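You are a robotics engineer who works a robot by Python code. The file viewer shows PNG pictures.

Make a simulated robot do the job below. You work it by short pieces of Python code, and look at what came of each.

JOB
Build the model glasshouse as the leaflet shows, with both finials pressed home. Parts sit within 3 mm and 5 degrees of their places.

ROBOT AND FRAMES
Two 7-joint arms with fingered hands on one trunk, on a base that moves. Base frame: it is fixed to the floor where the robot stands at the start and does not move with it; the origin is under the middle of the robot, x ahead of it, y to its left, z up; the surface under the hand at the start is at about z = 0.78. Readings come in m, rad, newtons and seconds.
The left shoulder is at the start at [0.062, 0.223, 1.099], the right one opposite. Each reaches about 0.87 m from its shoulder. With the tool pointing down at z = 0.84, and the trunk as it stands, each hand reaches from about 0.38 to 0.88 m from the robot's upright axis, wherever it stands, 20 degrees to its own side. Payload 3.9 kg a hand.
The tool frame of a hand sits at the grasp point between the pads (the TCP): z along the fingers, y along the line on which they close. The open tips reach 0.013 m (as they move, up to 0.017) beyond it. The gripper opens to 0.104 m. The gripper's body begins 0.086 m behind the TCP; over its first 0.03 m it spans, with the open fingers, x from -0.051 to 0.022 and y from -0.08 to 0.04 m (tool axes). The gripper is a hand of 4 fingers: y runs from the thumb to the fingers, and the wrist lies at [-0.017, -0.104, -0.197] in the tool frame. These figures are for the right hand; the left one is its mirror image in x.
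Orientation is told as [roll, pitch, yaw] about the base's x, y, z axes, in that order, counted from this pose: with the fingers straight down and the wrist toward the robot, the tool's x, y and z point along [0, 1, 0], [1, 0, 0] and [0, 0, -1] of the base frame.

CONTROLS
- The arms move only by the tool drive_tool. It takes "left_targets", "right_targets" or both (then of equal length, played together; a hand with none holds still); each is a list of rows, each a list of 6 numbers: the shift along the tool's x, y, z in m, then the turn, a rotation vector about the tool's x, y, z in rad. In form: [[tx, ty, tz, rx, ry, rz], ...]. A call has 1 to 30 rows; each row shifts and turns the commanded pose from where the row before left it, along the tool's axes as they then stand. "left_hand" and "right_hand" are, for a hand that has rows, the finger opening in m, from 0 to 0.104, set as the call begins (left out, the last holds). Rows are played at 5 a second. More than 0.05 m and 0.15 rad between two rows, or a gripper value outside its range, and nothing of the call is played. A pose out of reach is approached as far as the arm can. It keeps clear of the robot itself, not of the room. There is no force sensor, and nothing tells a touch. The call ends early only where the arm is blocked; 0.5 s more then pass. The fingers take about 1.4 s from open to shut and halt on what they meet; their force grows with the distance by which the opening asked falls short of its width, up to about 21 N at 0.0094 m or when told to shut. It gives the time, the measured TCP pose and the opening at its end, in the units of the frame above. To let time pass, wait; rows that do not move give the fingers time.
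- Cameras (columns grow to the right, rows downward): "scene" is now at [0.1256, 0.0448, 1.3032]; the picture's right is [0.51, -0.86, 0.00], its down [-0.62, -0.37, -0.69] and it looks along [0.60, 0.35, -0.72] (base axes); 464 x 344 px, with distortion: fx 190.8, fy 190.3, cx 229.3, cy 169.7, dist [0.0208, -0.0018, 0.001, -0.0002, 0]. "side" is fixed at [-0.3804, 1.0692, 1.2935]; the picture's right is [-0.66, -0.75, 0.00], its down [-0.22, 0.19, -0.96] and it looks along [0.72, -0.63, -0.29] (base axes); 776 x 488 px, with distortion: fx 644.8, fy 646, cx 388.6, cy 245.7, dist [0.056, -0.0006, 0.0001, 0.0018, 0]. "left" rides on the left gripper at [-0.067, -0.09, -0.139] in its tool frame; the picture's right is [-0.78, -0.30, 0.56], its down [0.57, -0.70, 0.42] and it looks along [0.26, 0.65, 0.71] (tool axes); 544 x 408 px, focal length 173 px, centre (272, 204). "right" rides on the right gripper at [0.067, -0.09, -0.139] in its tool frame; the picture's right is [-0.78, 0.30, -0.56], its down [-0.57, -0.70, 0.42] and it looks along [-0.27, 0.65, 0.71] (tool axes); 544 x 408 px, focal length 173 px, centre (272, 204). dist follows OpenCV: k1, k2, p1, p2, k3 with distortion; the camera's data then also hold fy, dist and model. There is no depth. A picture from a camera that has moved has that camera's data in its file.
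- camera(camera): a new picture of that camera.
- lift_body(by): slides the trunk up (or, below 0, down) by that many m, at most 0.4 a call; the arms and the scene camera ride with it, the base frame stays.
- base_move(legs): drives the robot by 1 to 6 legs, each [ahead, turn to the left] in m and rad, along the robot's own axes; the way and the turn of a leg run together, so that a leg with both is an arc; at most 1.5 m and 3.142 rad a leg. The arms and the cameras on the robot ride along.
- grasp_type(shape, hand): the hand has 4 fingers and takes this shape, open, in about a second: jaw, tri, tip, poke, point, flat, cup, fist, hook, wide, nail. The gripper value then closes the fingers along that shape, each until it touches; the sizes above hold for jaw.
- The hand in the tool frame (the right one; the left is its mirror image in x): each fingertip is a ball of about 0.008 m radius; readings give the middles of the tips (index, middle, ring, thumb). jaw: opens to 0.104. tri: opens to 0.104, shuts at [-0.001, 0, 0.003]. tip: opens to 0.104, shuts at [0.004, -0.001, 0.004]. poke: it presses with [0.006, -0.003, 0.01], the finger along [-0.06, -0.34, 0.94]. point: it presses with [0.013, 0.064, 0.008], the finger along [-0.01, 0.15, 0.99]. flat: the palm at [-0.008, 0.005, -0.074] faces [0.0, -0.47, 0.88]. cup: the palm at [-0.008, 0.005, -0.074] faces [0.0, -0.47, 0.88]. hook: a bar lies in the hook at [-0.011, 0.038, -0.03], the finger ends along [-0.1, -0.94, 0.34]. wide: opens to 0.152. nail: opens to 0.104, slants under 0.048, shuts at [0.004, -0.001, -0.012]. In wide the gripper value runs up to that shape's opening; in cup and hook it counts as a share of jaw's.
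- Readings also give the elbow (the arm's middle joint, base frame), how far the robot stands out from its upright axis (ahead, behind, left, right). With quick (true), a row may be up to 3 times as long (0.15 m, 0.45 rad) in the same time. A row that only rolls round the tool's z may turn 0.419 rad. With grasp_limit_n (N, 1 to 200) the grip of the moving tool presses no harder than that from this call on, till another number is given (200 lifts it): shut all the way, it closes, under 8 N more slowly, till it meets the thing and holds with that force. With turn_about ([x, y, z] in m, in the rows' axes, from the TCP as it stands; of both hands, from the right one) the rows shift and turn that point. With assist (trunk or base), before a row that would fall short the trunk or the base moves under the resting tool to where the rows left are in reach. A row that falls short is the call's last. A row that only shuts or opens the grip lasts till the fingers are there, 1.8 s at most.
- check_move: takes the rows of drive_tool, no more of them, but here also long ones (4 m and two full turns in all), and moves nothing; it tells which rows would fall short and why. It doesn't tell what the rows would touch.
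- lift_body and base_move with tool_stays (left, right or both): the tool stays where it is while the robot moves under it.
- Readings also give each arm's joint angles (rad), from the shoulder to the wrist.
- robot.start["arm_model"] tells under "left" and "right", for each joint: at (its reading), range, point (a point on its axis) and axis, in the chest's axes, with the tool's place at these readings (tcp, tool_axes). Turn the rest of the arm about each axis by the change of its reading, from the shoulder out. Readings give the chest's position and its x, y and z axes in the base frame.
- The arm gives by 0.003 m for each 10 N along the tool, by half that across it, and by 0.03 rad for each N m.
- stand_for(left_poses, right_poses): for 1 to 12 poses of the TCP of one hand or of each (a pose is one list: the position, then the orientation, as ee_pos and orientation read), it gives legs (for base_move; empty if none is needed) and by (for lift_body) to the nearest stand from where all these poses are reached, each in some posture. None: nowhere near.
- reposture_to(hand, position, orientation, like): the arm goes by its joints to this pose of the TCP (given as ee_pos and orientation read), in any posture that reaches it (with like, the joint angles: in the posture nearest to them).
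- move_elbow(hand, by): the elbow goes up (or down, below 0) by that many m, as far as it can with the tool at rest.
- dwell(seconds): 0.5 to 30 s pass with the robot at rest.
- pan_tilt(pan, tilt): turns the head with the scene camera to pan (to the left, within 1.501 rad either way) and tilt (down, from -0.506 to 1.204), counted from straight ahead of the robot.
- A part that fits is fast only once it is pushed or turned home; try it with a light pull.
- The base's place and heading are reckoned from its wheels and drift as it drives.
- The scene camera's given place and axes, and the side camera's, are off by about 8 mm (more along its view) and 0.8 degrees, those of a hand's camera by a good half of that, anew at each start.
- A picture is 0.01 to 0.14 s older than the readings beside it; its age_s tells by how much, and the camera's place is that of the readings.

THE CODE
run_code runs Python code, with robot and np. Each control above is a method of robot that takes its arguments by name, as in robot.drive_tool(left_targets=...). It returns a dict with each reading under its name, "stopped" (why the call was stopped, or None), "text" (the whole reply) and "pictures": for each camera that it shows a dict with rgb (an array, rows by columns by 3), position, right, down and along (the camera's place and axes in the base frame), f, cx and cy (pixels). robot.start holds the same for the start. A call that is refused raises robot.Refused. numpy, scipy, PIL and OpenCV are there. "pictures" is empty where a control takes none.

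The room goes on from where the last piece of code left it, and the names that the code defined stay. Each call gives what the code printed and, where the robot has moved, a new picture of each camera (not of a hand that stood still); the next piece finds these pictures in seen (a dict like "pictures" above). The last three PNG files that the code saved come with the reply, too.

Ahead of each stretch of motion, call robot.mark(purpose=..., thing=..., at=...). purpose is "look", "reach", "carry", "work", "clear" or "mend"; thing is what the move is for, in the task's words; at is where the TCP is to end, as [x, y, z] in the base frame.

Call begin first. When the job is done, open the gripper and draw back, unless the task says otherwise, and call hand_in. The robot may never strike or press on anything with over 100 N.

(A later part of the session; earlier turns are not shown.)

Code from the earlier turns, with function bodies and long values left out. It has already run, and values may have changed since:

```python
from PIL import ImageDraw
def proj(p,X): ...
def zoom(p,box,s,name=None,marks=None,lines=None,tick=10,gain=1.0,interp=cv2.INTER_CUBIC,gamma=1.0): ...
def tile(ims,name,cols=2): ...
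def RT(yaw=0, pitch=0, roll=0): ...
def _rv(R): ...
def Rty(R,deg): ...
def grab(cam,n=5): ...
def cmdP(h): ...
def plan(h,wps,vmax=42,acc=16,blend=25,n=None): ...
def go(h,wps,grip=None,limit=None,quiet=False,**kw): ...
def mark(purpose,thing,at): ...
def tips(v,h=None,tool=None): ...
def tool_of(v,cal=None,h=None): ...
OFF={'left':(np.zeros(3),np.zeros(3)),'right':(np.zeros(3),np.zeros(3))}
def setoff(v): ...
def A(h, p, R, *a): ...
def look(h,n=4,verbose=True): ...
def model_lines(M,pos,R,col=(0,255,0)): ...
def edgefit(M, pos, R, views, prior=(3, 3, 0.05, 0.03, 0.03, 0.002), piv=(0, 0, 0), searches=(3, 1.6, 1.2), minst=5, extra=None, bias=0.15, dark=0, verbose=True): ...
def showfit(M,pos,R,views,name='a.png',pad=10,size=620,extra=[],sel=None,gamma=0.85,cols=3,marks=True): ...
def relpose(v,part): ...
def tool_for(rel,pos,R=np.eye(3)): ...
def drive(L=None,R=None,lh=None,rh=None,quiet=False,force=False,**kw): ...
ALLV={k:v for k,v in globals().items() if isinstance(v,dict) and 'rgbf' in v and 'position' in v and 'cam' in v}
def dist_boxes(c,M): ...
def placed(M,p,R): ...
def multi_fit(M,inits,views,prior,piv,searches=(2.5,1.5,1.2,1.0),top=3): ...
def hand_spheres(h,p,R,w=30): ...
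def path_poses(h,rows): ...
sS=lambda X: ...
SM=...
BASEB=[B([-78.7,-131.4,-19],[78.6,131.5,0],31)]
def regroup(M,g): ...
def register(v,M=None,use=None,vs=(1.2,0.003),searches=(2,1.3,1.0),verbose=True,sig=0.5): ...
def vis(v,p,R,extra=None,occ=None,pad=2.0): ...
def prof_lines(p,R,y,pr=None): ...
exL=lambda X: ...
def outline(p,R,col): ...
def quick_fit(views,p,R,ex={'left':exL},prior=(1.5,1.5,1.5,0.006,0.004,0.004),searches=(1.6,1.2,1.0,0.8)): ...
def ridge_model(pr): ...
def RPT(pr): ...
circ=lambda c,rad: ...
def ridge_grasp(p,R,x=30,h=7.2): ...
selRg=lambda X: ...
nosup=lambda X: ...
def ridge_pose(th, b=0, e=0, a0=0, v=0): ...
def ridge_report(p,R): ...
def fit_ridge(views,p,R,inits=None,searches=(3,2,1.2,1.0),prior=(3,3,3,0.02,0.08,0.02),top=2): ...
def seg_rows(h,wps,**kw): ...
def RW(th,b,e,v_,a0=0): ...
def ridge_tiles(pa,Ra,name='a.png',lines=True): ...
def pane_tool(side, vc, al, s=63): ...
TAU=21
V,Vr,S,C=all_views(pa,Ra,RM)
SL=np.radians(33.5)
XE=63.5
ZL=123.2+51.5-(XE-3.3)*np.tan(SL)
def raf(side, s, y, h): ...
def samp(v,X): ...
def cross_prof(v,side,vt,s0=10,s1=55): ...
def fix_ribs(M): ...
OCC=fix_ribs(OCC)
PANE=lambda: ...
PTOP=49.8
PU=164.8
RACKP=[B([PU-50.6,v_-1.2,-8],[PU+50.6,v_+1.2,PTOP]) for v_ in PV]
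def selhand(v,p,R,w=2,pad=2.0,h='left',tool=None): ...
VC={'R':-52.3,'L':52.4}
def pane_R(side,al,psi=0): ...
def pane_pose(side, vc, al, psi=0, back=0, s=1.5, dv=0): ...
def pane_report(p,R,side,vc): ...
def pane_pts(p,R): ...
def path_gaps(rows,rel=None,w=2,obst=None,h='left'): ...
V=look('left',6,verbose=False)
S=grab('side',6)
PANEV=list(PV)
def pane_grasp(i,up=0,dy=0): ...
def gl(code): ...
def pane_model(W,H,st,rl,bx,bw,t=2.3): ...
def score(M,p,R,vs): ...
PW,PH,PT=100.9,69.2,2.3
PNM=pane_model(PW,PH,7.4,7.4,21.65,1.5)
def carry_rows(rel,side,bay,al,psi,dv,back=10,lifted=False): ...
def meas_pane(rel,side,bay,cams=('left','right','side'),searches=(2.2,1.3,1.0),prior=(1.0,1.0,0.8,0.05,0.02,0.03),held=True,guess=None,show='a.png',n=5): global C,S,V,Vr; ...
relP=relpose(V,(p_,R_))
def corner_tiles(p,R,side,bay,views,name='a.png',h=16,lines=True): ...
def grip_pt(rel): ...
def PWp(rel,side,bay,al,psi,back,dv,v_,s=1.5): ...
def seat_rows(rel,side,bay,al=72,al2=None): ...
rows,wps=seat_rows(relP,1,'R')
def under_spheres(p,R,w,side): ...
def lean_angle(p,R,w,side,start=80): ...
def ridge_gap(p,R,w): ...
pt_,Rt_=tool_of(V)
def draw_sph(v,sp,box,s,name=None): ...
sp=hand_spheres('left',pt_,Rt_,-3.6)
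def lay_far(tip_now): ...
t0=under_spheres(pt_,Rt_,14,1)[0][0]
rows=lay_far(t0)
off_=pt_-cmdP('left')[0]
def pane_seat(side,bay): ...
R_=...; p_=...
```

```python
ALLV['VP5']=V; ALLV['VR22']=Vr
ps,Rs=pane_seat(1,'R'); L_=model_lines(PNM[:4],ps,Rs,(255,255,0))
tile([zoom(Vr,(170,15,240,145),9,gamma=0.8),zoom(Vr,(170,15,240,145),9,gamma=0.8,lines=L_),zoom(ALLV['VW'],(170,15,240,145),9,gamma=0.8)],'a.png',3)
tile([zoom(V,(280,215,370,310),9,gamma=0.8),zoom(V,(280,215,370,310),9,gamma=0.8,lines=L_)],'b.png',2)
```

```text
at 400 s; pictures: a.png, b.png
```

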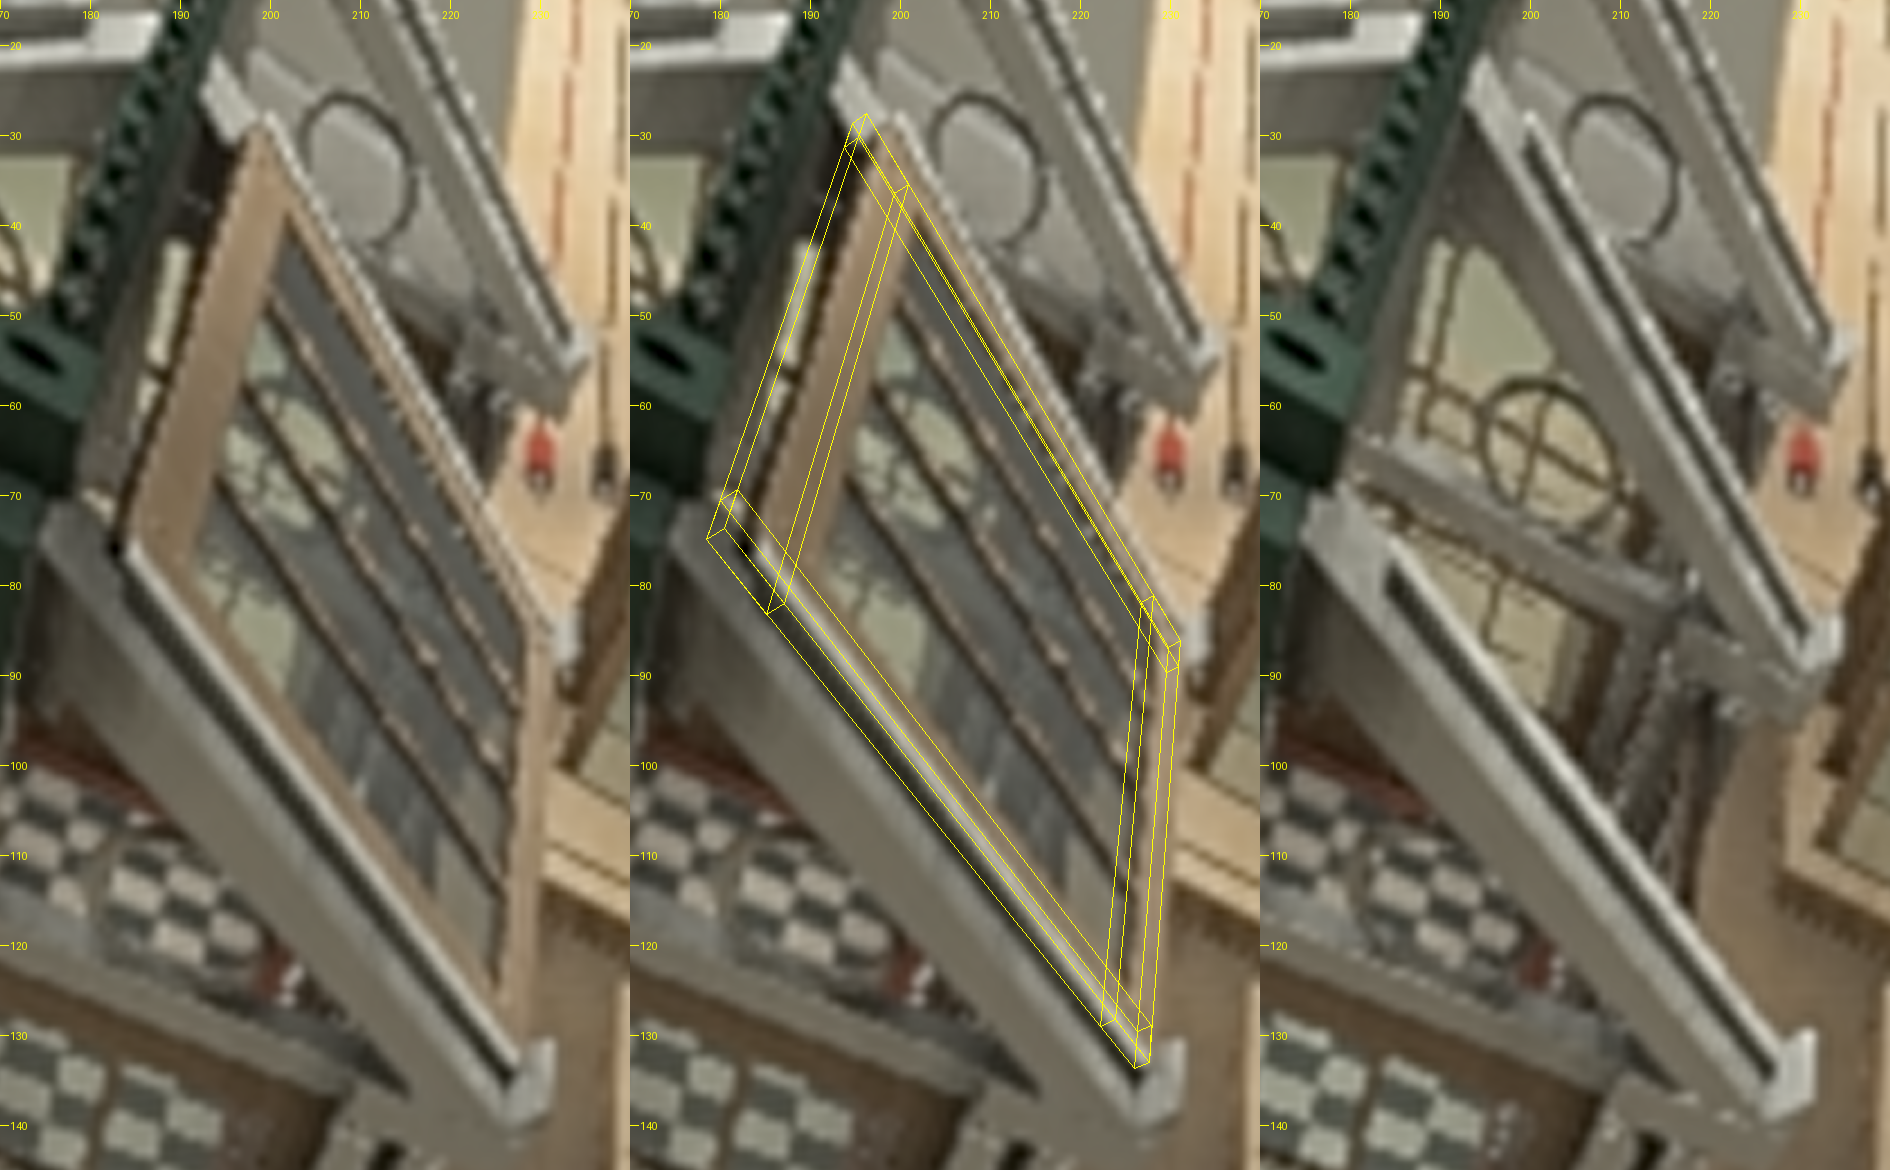

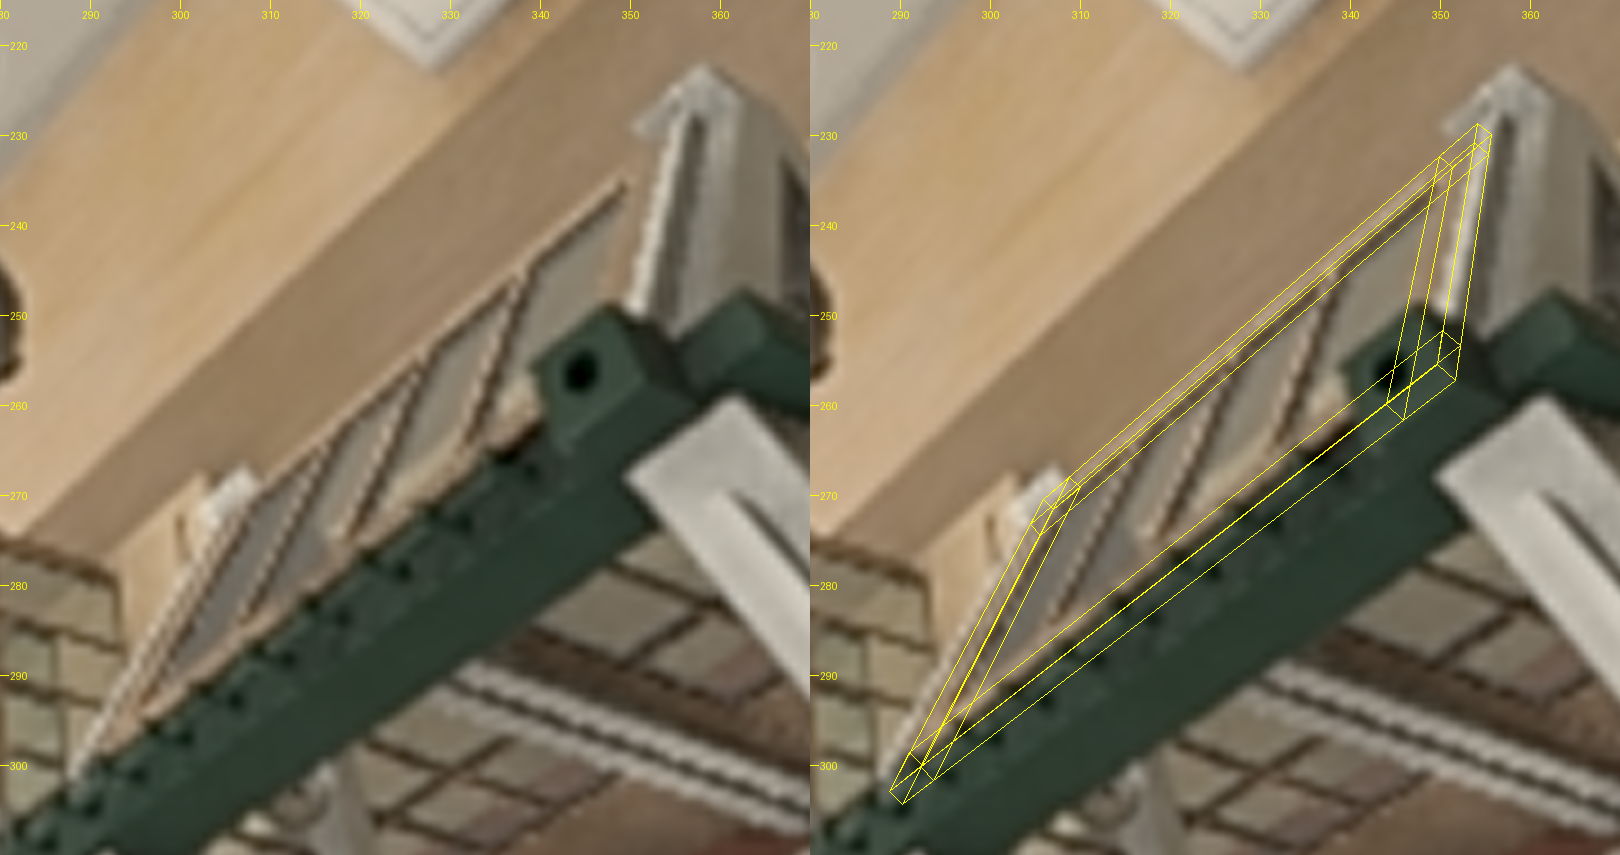

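```python
def corner_sh(p,R,side,vc,H=None):
    H=H or PH; o=[]
    for z in (0,H):
        for sg in(-1,1):
            c=p+R@[sg*PW/2,0,z]; d=np.array([side*c[0]-XE,c[2]-ZL]); o.append('%s%s(s%.1f h%.1f v%+.1f)'%('bt'[z>0],'RL'[sg>0],-d[0]*np.cos(SL)+d[1]*np.sin(SL),d[0]*np.sin(SL)+d[1]*np.cos(SL),c[1]-vc-sg*PW/2))
    return ' '.join(o)
for H_ in (66,67.5,69.2):
    M_=pane_model(PW,H_,7.4,7.4,21.65,1.5)
    vs=[(v,vis(v,ps,Rs,occ=SM+OCC),1) for v in (V,Vr)]
    inits=[(raf(1,s_,VC['R']+dv_,PT/2+h_),pane_R(1,al)) for s_ in (0,-2.5) for al in (33.5,35.5) for h_ in (0,1.5) for dv_ in(-0.5,1)]
    for sc,a,b in multi_fit(M_,inits,vs,(1.5,1.5,1.5,0.03,0.03,0.03),(0,0,30),searches=(1.5,1.0,0.8),top=3): print(H_,round(sc,1),corner_sh(a,b,1,VC['R'],H_))
sc,a,b=multi_fit(M_,inits,vs,(1.5,1.5,1.5,0.03,0.03,0.03),(0,0,30),searches=(1.5,1.0,0.8),top=1)[0]
a,b=edgefit(M_,a,b,vs,prior=(1.5,1.5,1.5,0.03,0.03,0.03),piv=(0,0,30),searches=(0.8,)); showfit(M_,a,b,vs,'a.png',size=950)
```

```text
66 263.5 bR(s-1.0 h0.7 v+0.6) bL(s-1.6 h0.4 v+0.6) tR(s65.0 h2.3 v+1.0) tL(s64.4 h2.0 v+1.0)
66 262.1 bR(s-0.9 h0.8 v+0.5) bL(s-1.6 h0.4 v+0.5) tR(s65.0 h2.4 v+1.0) tL(s64.4 h2.0 v+1.0)
66 261.5 bR(s0.6 h1.3 v-0.2) bL(s0.9 h0.7 v-0.2) tR(s66.5 h3.0 v-0.4) tL(s66.9 h2.5 v-0.4)
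67.5 282.3 bR(s0.6 h1.0 v+0.3) bL(s-1.2 h0.6 v+0.3) tR(s68.0 h2.2 v+1.5) tL(s66.2 h1.9 v+1.5)
67.5 282.0 bR(s0.5 h1.0 v+0.4) bL(s-1.1 h0.6 v+0.3) tR(s68.0 h2.2 v+1.5) tL(s66.3 h1.8 v+1.5)
67.5 281.8 bR(s-1.3 h0.8 v+0.7) bL(s-0.8 h0.5 v+0.7) tR(s66.2 h2.5 v+0.5) tL(s66.6 h2.2 v+0.4)
69.2 298.5 bR(s-1.4 h0.5 v+1.1) bL(s-3.0 h0.3 v+1.1) tR(s67.8 h1.8 v+2.2) tL(s66.2 h1.7 v+2.2)
69.2 298.3 bR(s-1.4 h0.5 v+1.1) bL(s-3.0 h0.3 v+1.1) tR(s67.8 h1.8 v+2.2) tL(s66.2 h1.7 v+2.2)
69.2 278.8 bR(s-2.5 h0.4 v-0.6) bL(s-1.4 h0.8 v-0.7) tR(s66.6 h3.7 v-1.4) tL(s67.7 h4.1 v-1.4)
fit [ 65.53 -51.17 133.95] rot deg [-43.82 -42.44  81.93] sd [0.04 0.19 0.1 ] [0.07 0.07 0.07] [('left', 144, 0.15, 0.31), ('right', 358, 0.21, -0.2)]
at 400 s; pictures: a.png
```

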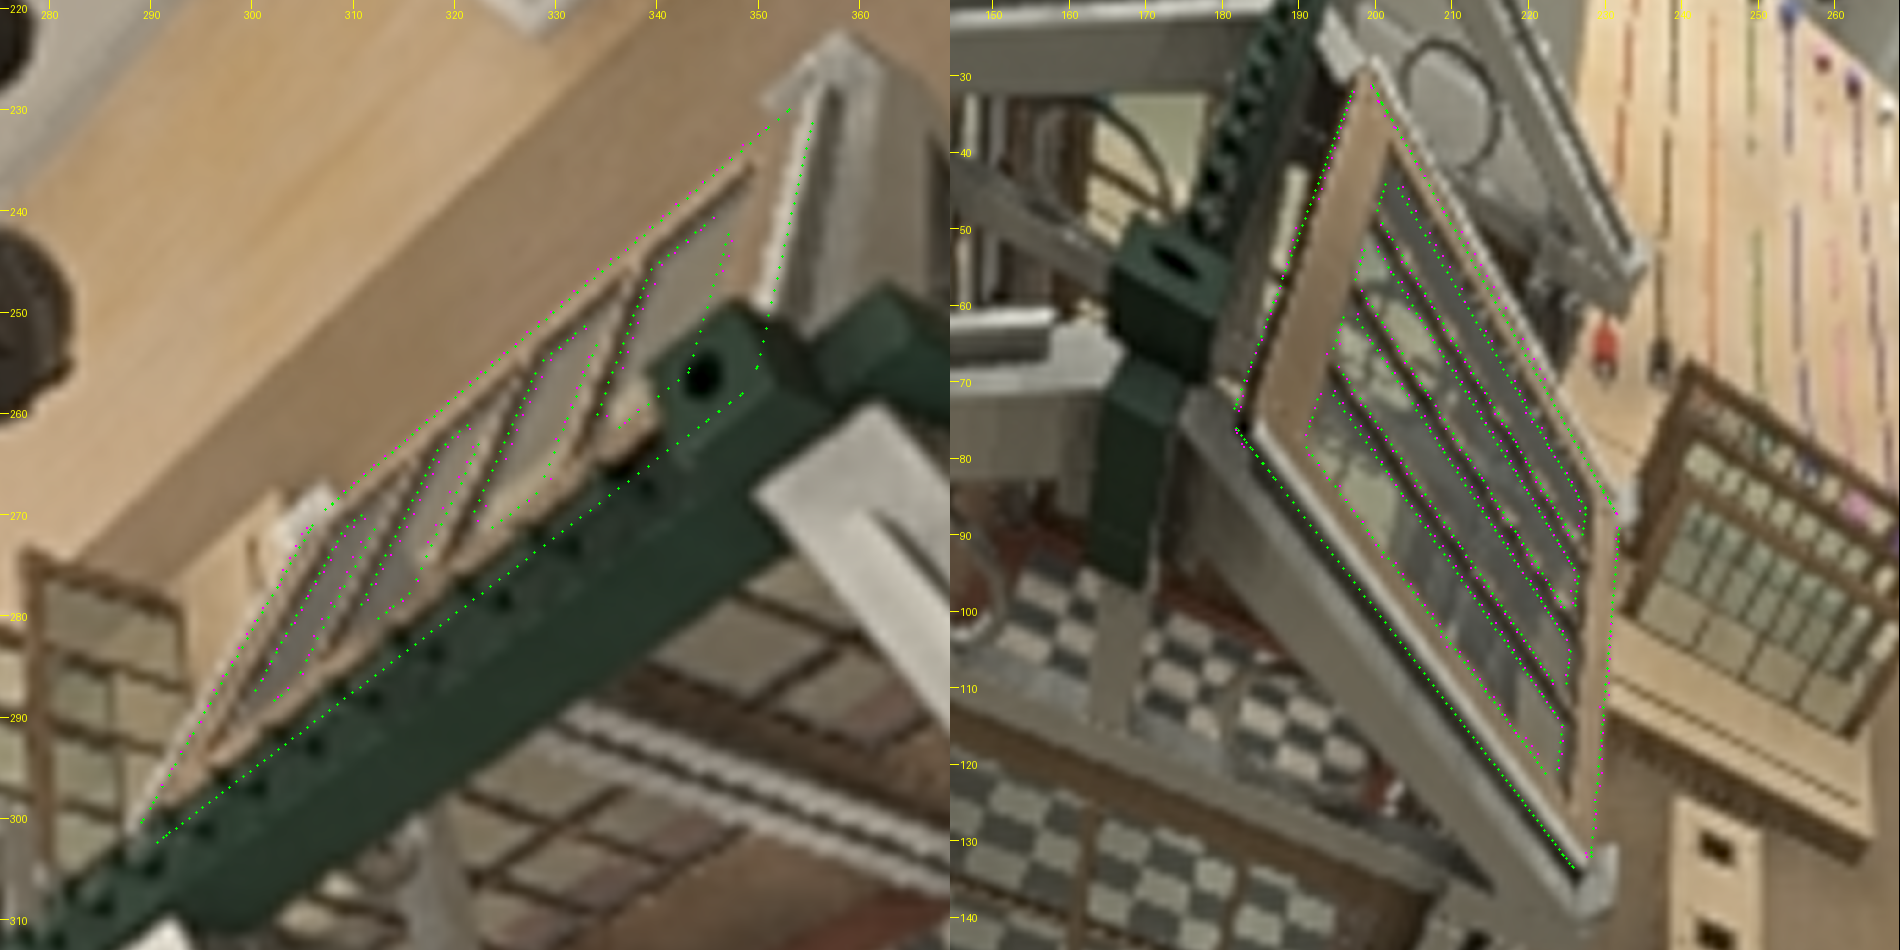

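```python
PLACED=regroup(placed(PANE(),*pane_seat(1,'R')),45)
def reach_pane(i,pre=[]):
    pc,Rc=cmdP('left'); OFF['left']=(np.array([-0.4,1.6,-1.1]),np.array([0.0008,0.005,0.0007]))
    w=pre+[(np.array([max(pc[0],40)+30,max(pc[1]+40,105),245.]),Rty(RT(-42,-8),TAU),40),A('left',*pane_grasp(i,95),40),A('left',*pane_grasp(i,16),16)]
    rows=plan('left',w,blend=[30]*len(pre)+[50,35]); g_=path_gaps(rows,None,16,SM+OCC+PLACED+RACKP[i:]); print(len(rows),[a[0] for a in g_]); assert min(a[0] for a in g_[:-3])>14
    mark('reach','roof pane',pane_grasp(i)[0]); drive(L=rows,lh=16,quiet=True)
    v=look('left',4,verbose=False); register(v,SM+BASEB+OCC+PLACED,verbose=False); setoff(v)
    pp,Rp=edgefit(PNM,[PU,PANEV[i],PTOP-PH],np.eye(3),[(v,lambda X:vis(v,np.array([PU,PANEV[i],PTOP-PH]),np.eye(3),occ=RACKP[i+1:])(X)&(X[:,2]>13))],prior=(0.7,0.7,0.3,0.04,0.002,0.01),piv=(0,0,6),searches=(2,1.2))
    print('top',np.round(pp+Rp@[0,0,PH],2)); print(np.round(tips(v),1))
    zoom(v,(190,160,370,340),5,'a.png',gamma=0.8,lines=model_lines(RACKP[i:],np.zeros(3),np.eye(3)),marks=proj(v,tips(v))); return v
V=reach_pane(1)
```

```text
20 [44, 46, 50, 54, 60, 64, 65, 70, 70, 63, 63, 64, 68, 68, 69, 55, 40, 26, 14, 9]
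left tool [145.9  211.92  60.27] off [-0.5   0.92 -1.83] [0.6 4.  3.9]
left tool [145.91 211.81  59.7 ] off [-0.49  0.81 -2.4 ] [0.3 6.5 4.3]
fit [164.46 213.12 -19.72] rot deg [-0.23 -0.02 -0.09] sd [0.27 0.22 0.26] [0.2  0.11 0.12] [('left', 149, 0.08, -0.1)]
top [164.44 213.4   49.48]
[[140.2 195.7  53.2]
 [157.7 195.5  60. ]
 [154.8 218.9 120.6]
 [146.6 227.9  56.8]]
at 404 s; pictures: scene, left, side, a.png
```

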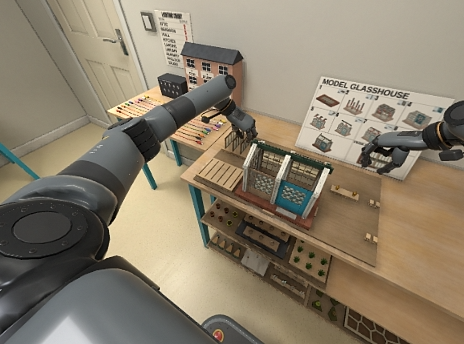

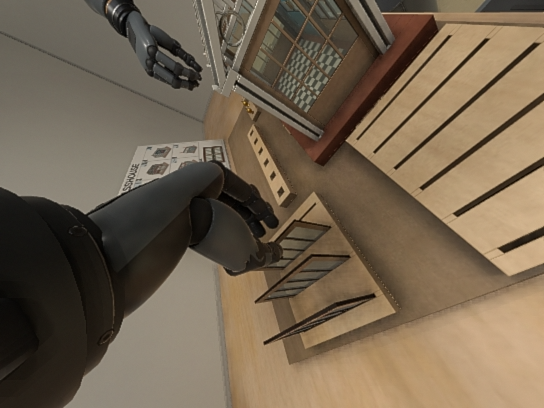

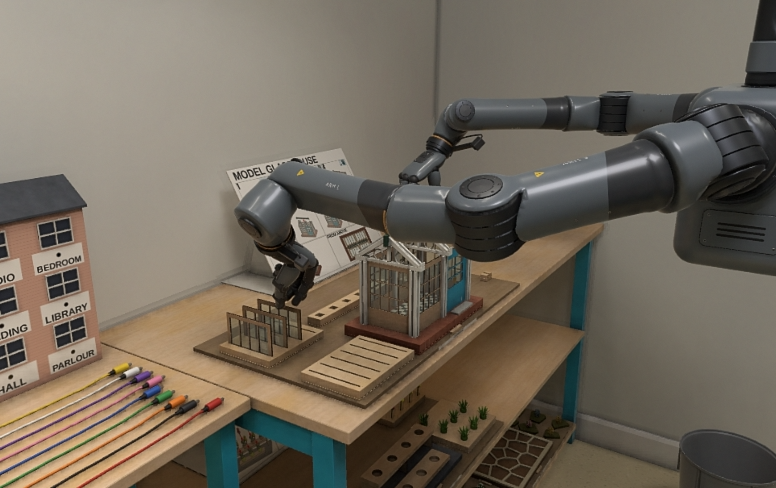

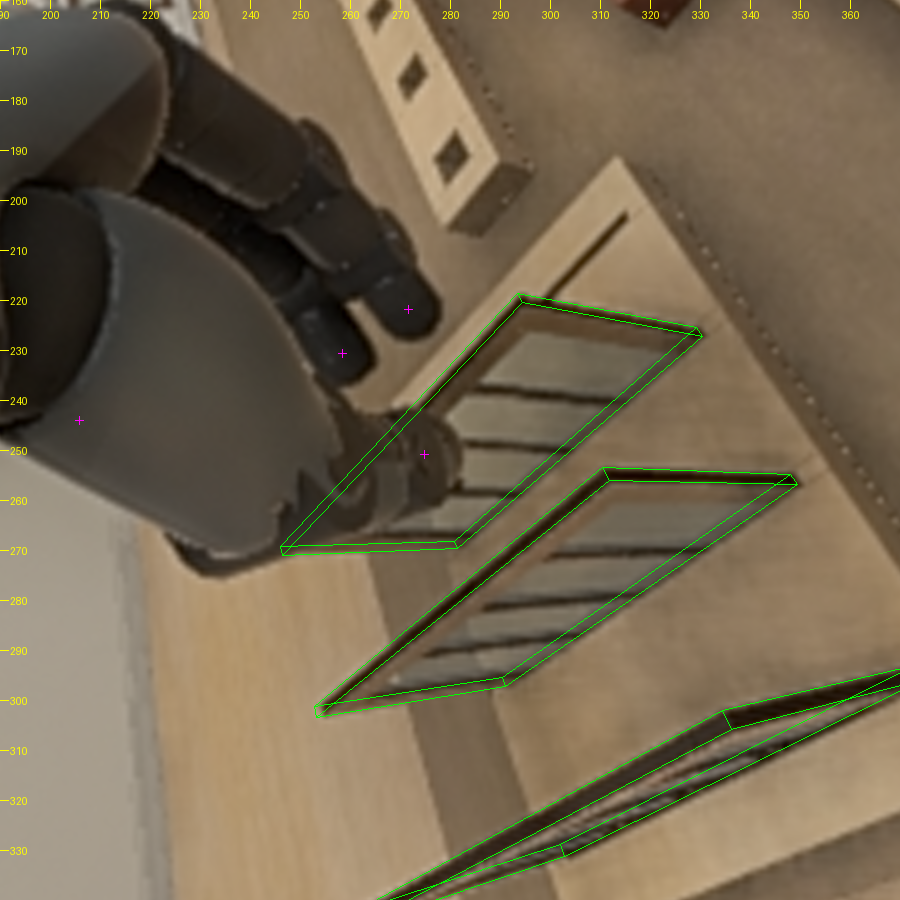

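```python
def take_pane(i,off):
    global V,S
    OFF['left']=off
    go('left',[A('left',*pane_grasp(i,0,1.4))],vmax=9,acc=6,quiet=True)
    v=look('left',3,verbose=False); register(v,SM+BASEB+OCC+PLACED,verbose=False); e=pane_grasp(i,0,1.4)[0]-tool_of(v)[0]; print('left to go',np.round(e,1))
    e[0]=0; e=np.where(np.abs(e)>1.0,np.clip(e,-2.5,2.5)*0.8,0); pc,Rc=cmdP('left')
    rows=(plan('left',[(pc+e,Rc)],n=2)+[[0.]*6]*4) if e.any() else [[0.]*6]
    r=drive(L=rows,lh=0,grasp_limit_n=12,quiet=True); print('grip',r['left_grip_width'],r['left_fingertips'])
    V=look('left',5,verbose=False); register(V,SM+BASEB+OCC+PLACED,verbose=False); setoff(V); S=grab('side',5); register(S,vs=(0.5,0.001),verbose=False)
    p0=np.array([PU,PANEV[i],PTOP-PH])
    vs=[(v,(lambda X,f=selhand(v,p0,np.eye(3)),g=vis(v,p0,np.eye(3),occ=RACKP[i+1:]):f(X)&g(X)&(X[:,2]>13)),w_) for v,w_ in((V,1),(S,0.8))]
    p,R=edgefit(PNM,p0,np.eye(3),vs,prior=(1,1,0.4,0.04,0.003,0.015),piv=(0,0,6),searches=(2,1.3,1.0)); showfit(PNM,p,R,vs,'a.png',size=700)
    rel=relpose(V,(p,R)); print('grip point',np.round(grip_pt(rel),2),np.round(np.degrees(_rv(rel[1].T@relP[1])),2)); return rel
relP1=relP
rel_=take_pane(1,(np.array([-0.2,0.8,-1.8]),np.array([0.0005,0.0055,0.002])))
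```

```text
left tool [145.31 214.9   45.14] off [-0.89  1.7  -1.66] [0.5 4.6 5.2]
left to go [ 0.9 -0.7 -0.2]
grip 0.0 [[-0.007, 0.0058, 0.0034], [0.0111, 0.0054, 0.0036], [0.0299, -0.0075, -0.0604], [0.0004, -0.0084, 0.002]]
left tool [146.17 214.09  46.35] off [-0.03  0.89 -0.45] [0.3 5.2 4.6]
left tool [145.97 213.99  46.58] off [-0.23  0.79 -0.22] [2.4 6.4 5.6]
fit [165.8  212.82 -18.51] rot deg [-0.16  0.46  0.19] sd [0.28 0.22 0.19] [0.19 0.14 0.11] [('left', 118, 0.07, -0.06), ('side', 95, 0.14, 0.01)]
grip point [-18.87   1.08  61.97] [ 3.46 -0.4   2.51]
at 407 s; pictures: scene, left, side, a.png
```

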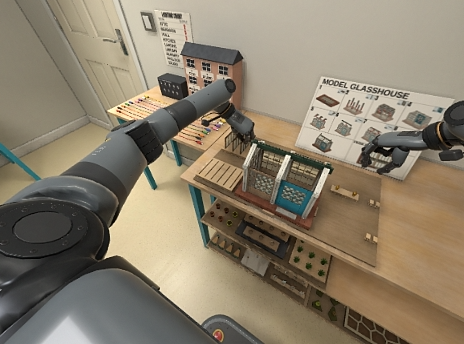

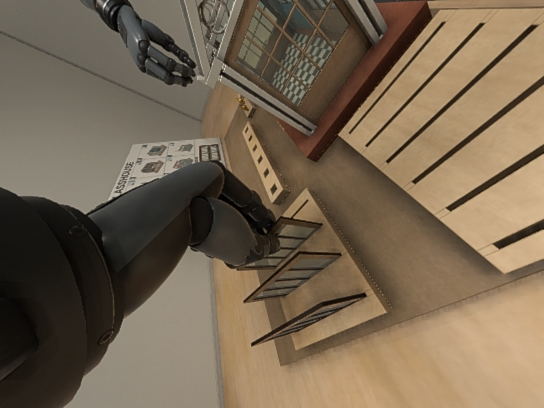

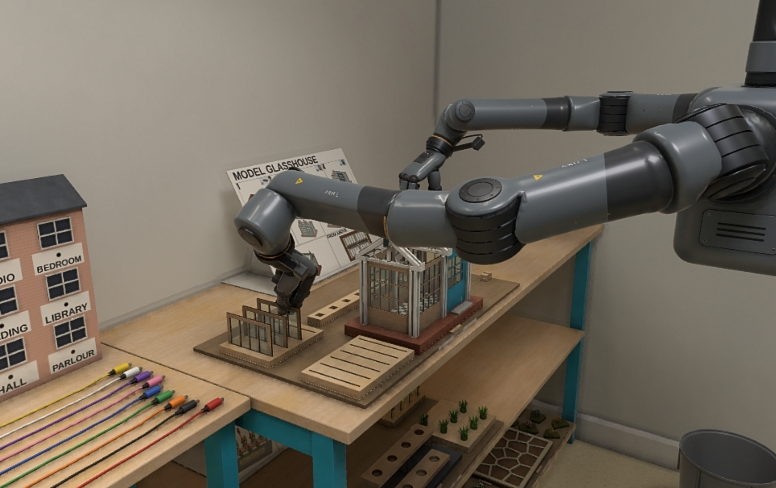

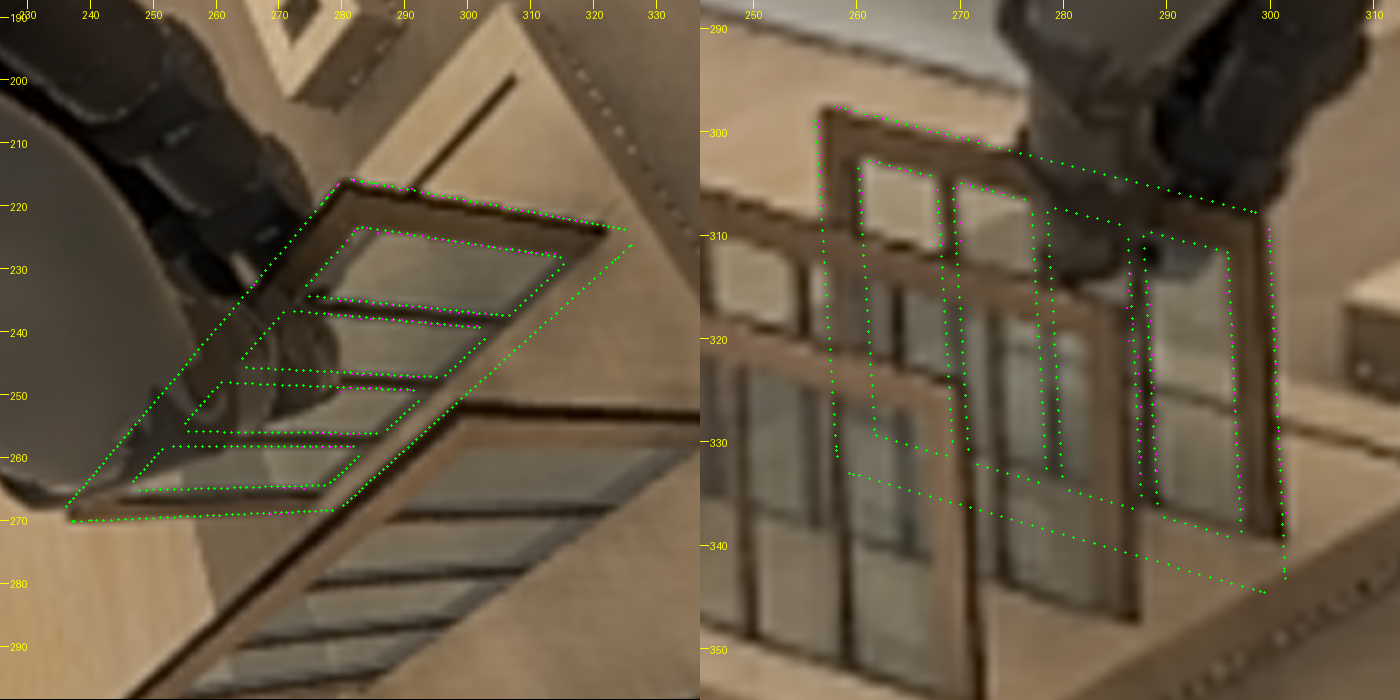

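```python
def swung(rel,Rn): g=grip_pt(rel); return (np.array([0.3,0,3.3])-Rn@g,Rn)
relP=swung(rel_,relP1[1])
OFF['left']=(np.array([-0.4,0,-0.8]),np.array([0.002,0.003,0.]))
rows,Th=carry_rows(relP,1,'L',72,3.3,-1.8,back=12)
g_=path_gaps(rows,relP,obst=SM+OCC+PLACED+RACKP[2:]); print(g_); assert min(a[0] for a in g_[2:])>15 and min(a[1] for a in g_)>4
mark('carry','roof pane',tool_for(relP,*pane_pose(1,VC['L'],72))[0])
drive(L=rows)
p_,R_=meas_pane(relP,1,'L',searches=(3,2,1.3,1.0),show='b.png'); corner_tiles(p_,R_,1,'L',(V,Vr),h=20)
print(grip_pt(relpose(V,(p_,R_))))
```

```text
[(16, 32, 342), (21, 32, 341), (25, 32, 339), (42, 31, 337), (72, 35, 335), (74, 53, 329), (78, 65, 319), (80, 74, 309), (83, 59, 299), (84, 45, 290), (86, 37, 281), (88, 35, 272), (85, 38, 261), (76, 42, 248), (66, 41, 235), (60, 36, 223), (50, 31, 212), (43, 22, 198), (38, 16, 190), (32, 10, 187), (29, 6, 186)]
t 412.0 stopped None chest z 1.1606
  left cmd [ 36.9  34.1 213.8] read-cmd [ 0.4 -0.4 -1.4] mrad [-3.  4. -4.] grip 0.0 q [ 0.93  0.96 -1.    2.16  0.24 -1.6   1.14]
  right cmd [ 120. -225.  135.] read-cmd [ 1.5 -1.6 -1.5] mrad [ 1.  2. -3.] grip 0.0222 q [ 1.3   0.88 -1.16  1.32  1.84 -1.   -0.55]
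left tool [ 36.8   33.23 212.93] off [-0.1  -0.89 -0.84] [-1.5  5.3 -3.7]
right tool [ 121.78 -224.55  134.39] off [ 1.78  0.45 -0.61] [ 1.9  1.1 -4.2]
left tool [ 36.83  33.35 212.15] off [-0.07 -0.78 -1.61] [-1.7  3.4 -6.7]
 predicted   R corner s 15.0 h 11.4 v -2.77 | L corner s 9.7 h 7.9 v -2.98 | alpha 72.0 psi 3.6
fit [ 59.03  46.26 149.65] rot deg [-19.08  -9.81  86.13] sd [0.06 0.07 0.09] [0.09 0.08 0.06] [('left', 222, 0.1, -0.06), ('right', 81, 0.19, -0.2), ('side', 176, 0.11, 0.09)]
 measured    R corner s 17.3 h 11.9 v -5.81 | L corner s 6.5 h 7.8 v -6.48 | alpha 71.5 psi 6.3
[-18.5561   0.4411  61.5975]
at 412 s; pictures: scene, left, side, b.png, a.png
```

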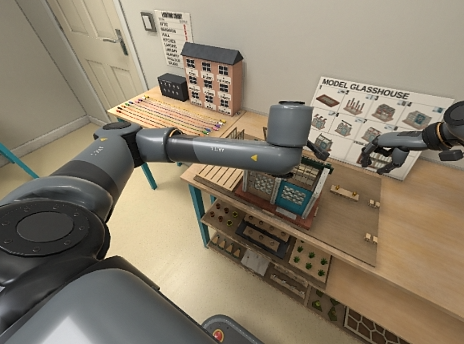

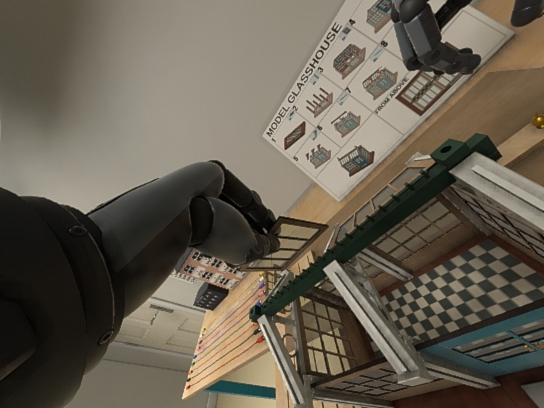

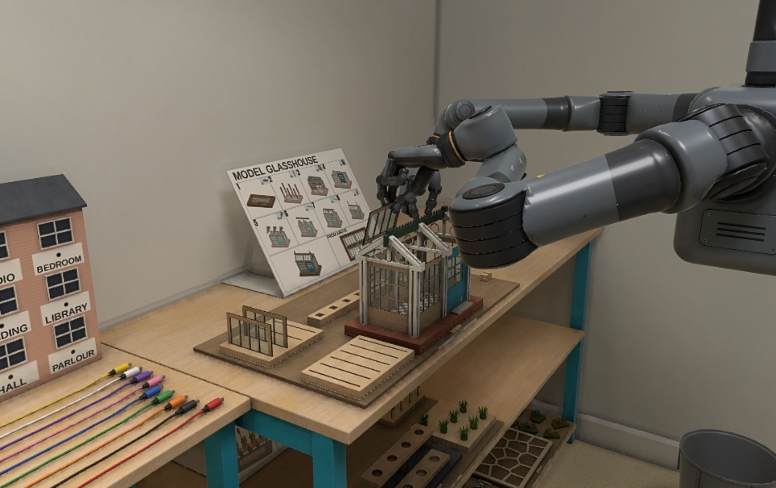

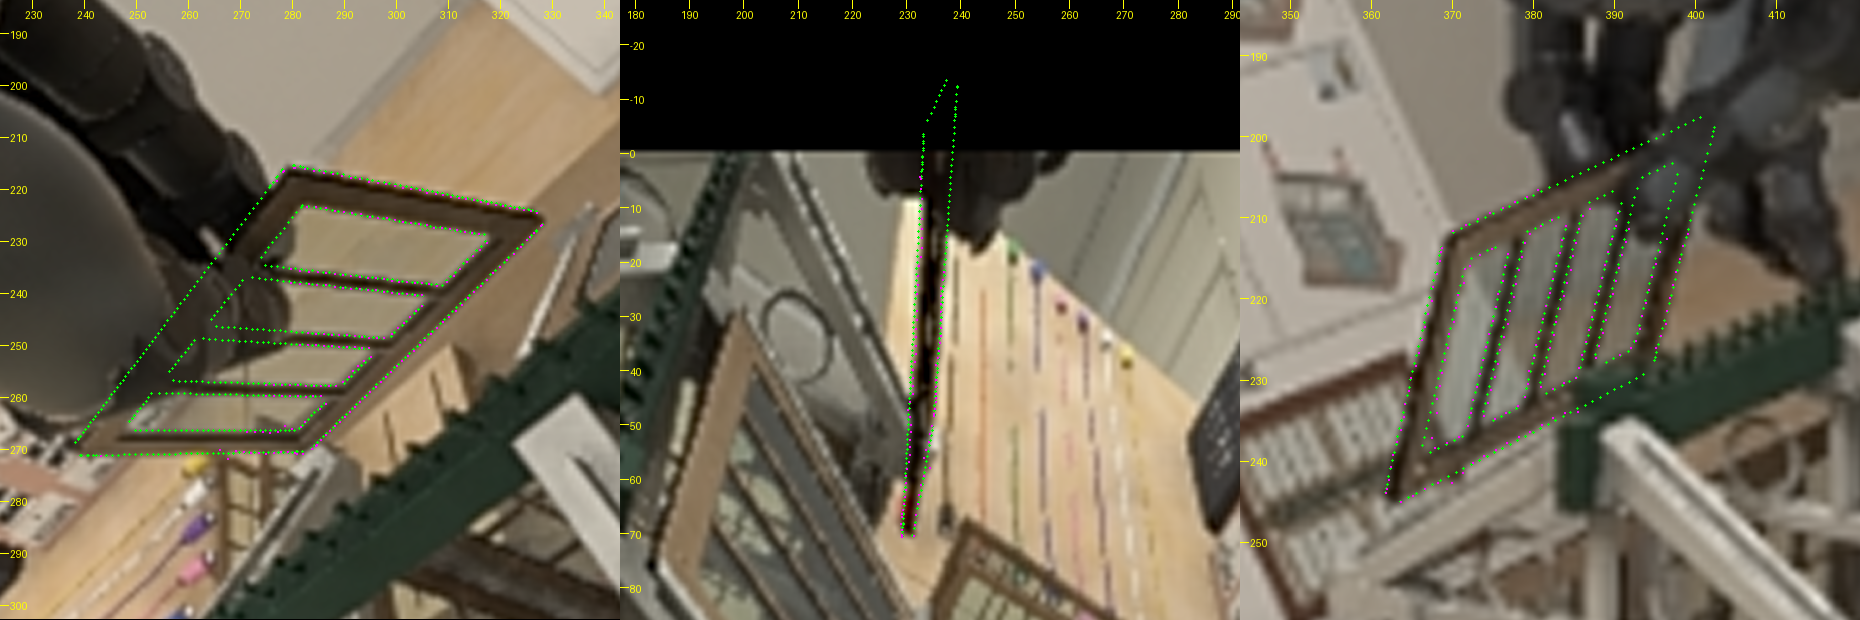

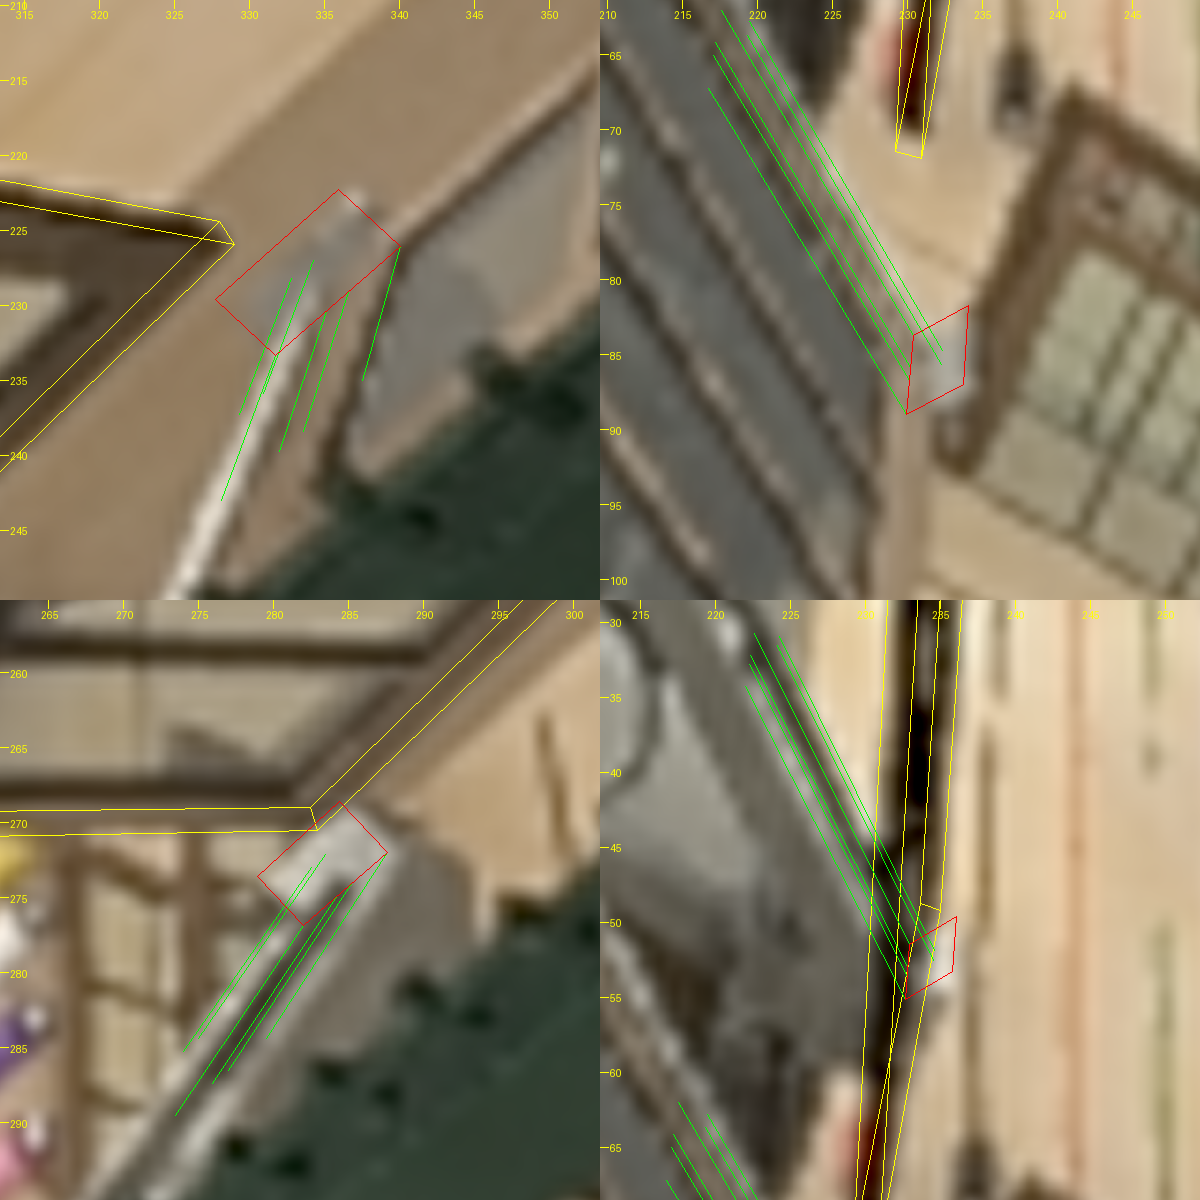

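```python
relP=relpose(V,(p_,R_))
OFF['left']=(np.array([-0.3,0,-1.5]),np.array([0.001,0.003,-0.002]))
go('left',[PWp(relP,1,'L',72,3.3,10,-1.8,6),PWp(relP,1,'L',72,3.3,5.5,-1.8,5)],blend=2,acc=4,quiet=True)
p_,R_=meas_pane(relP,1,'L',show='b.png'); corner_tiles(p_,R_,1,'L',(V,Vr),h=16)
print(grip_pt(relpose(V,(p_,R_))))
```

```text
left tool [ 38.97  34.25 206.75] off [-0.65 -0.02 -1.33] [ 0.6 -1.7  1.7]
right tool [ 121.91 -224.52  134.04] off [ 1.91  0.48 -0.96] [ 2.1  2.2 -4.2]
left tool [ 38.31  33.92 206.65] off [-1.32 -0.35 -1.43] [ 2.3 -5.7  0.1]
 predicted   R corner s 10.8 h 7.9 v -1.87 | L corner s 6.5 h 4.3 v -2.03 | alpha 71.5 psi 3.2
fit [ 60.01  50.65 144.14] rot deg [-17.03 -11.71  88.77] sd [0.06 0.07 0.09] [0.09 0.08 0.06] [('left', 217, 0.09, -0.08), ('right', 84, 0.11, 0.04), ('side', 150, 0.1, 0.1)]
 measured    R corner s 10.3 h 7.8 v -1.66 | L corner s 5.8 h 3.8 v -1.84 | alpha 71.7 psi 3.4
[-19.0062   0.8249  62.1693]
at 414 s; pictures: scene, left, side, b.png, a.png
```

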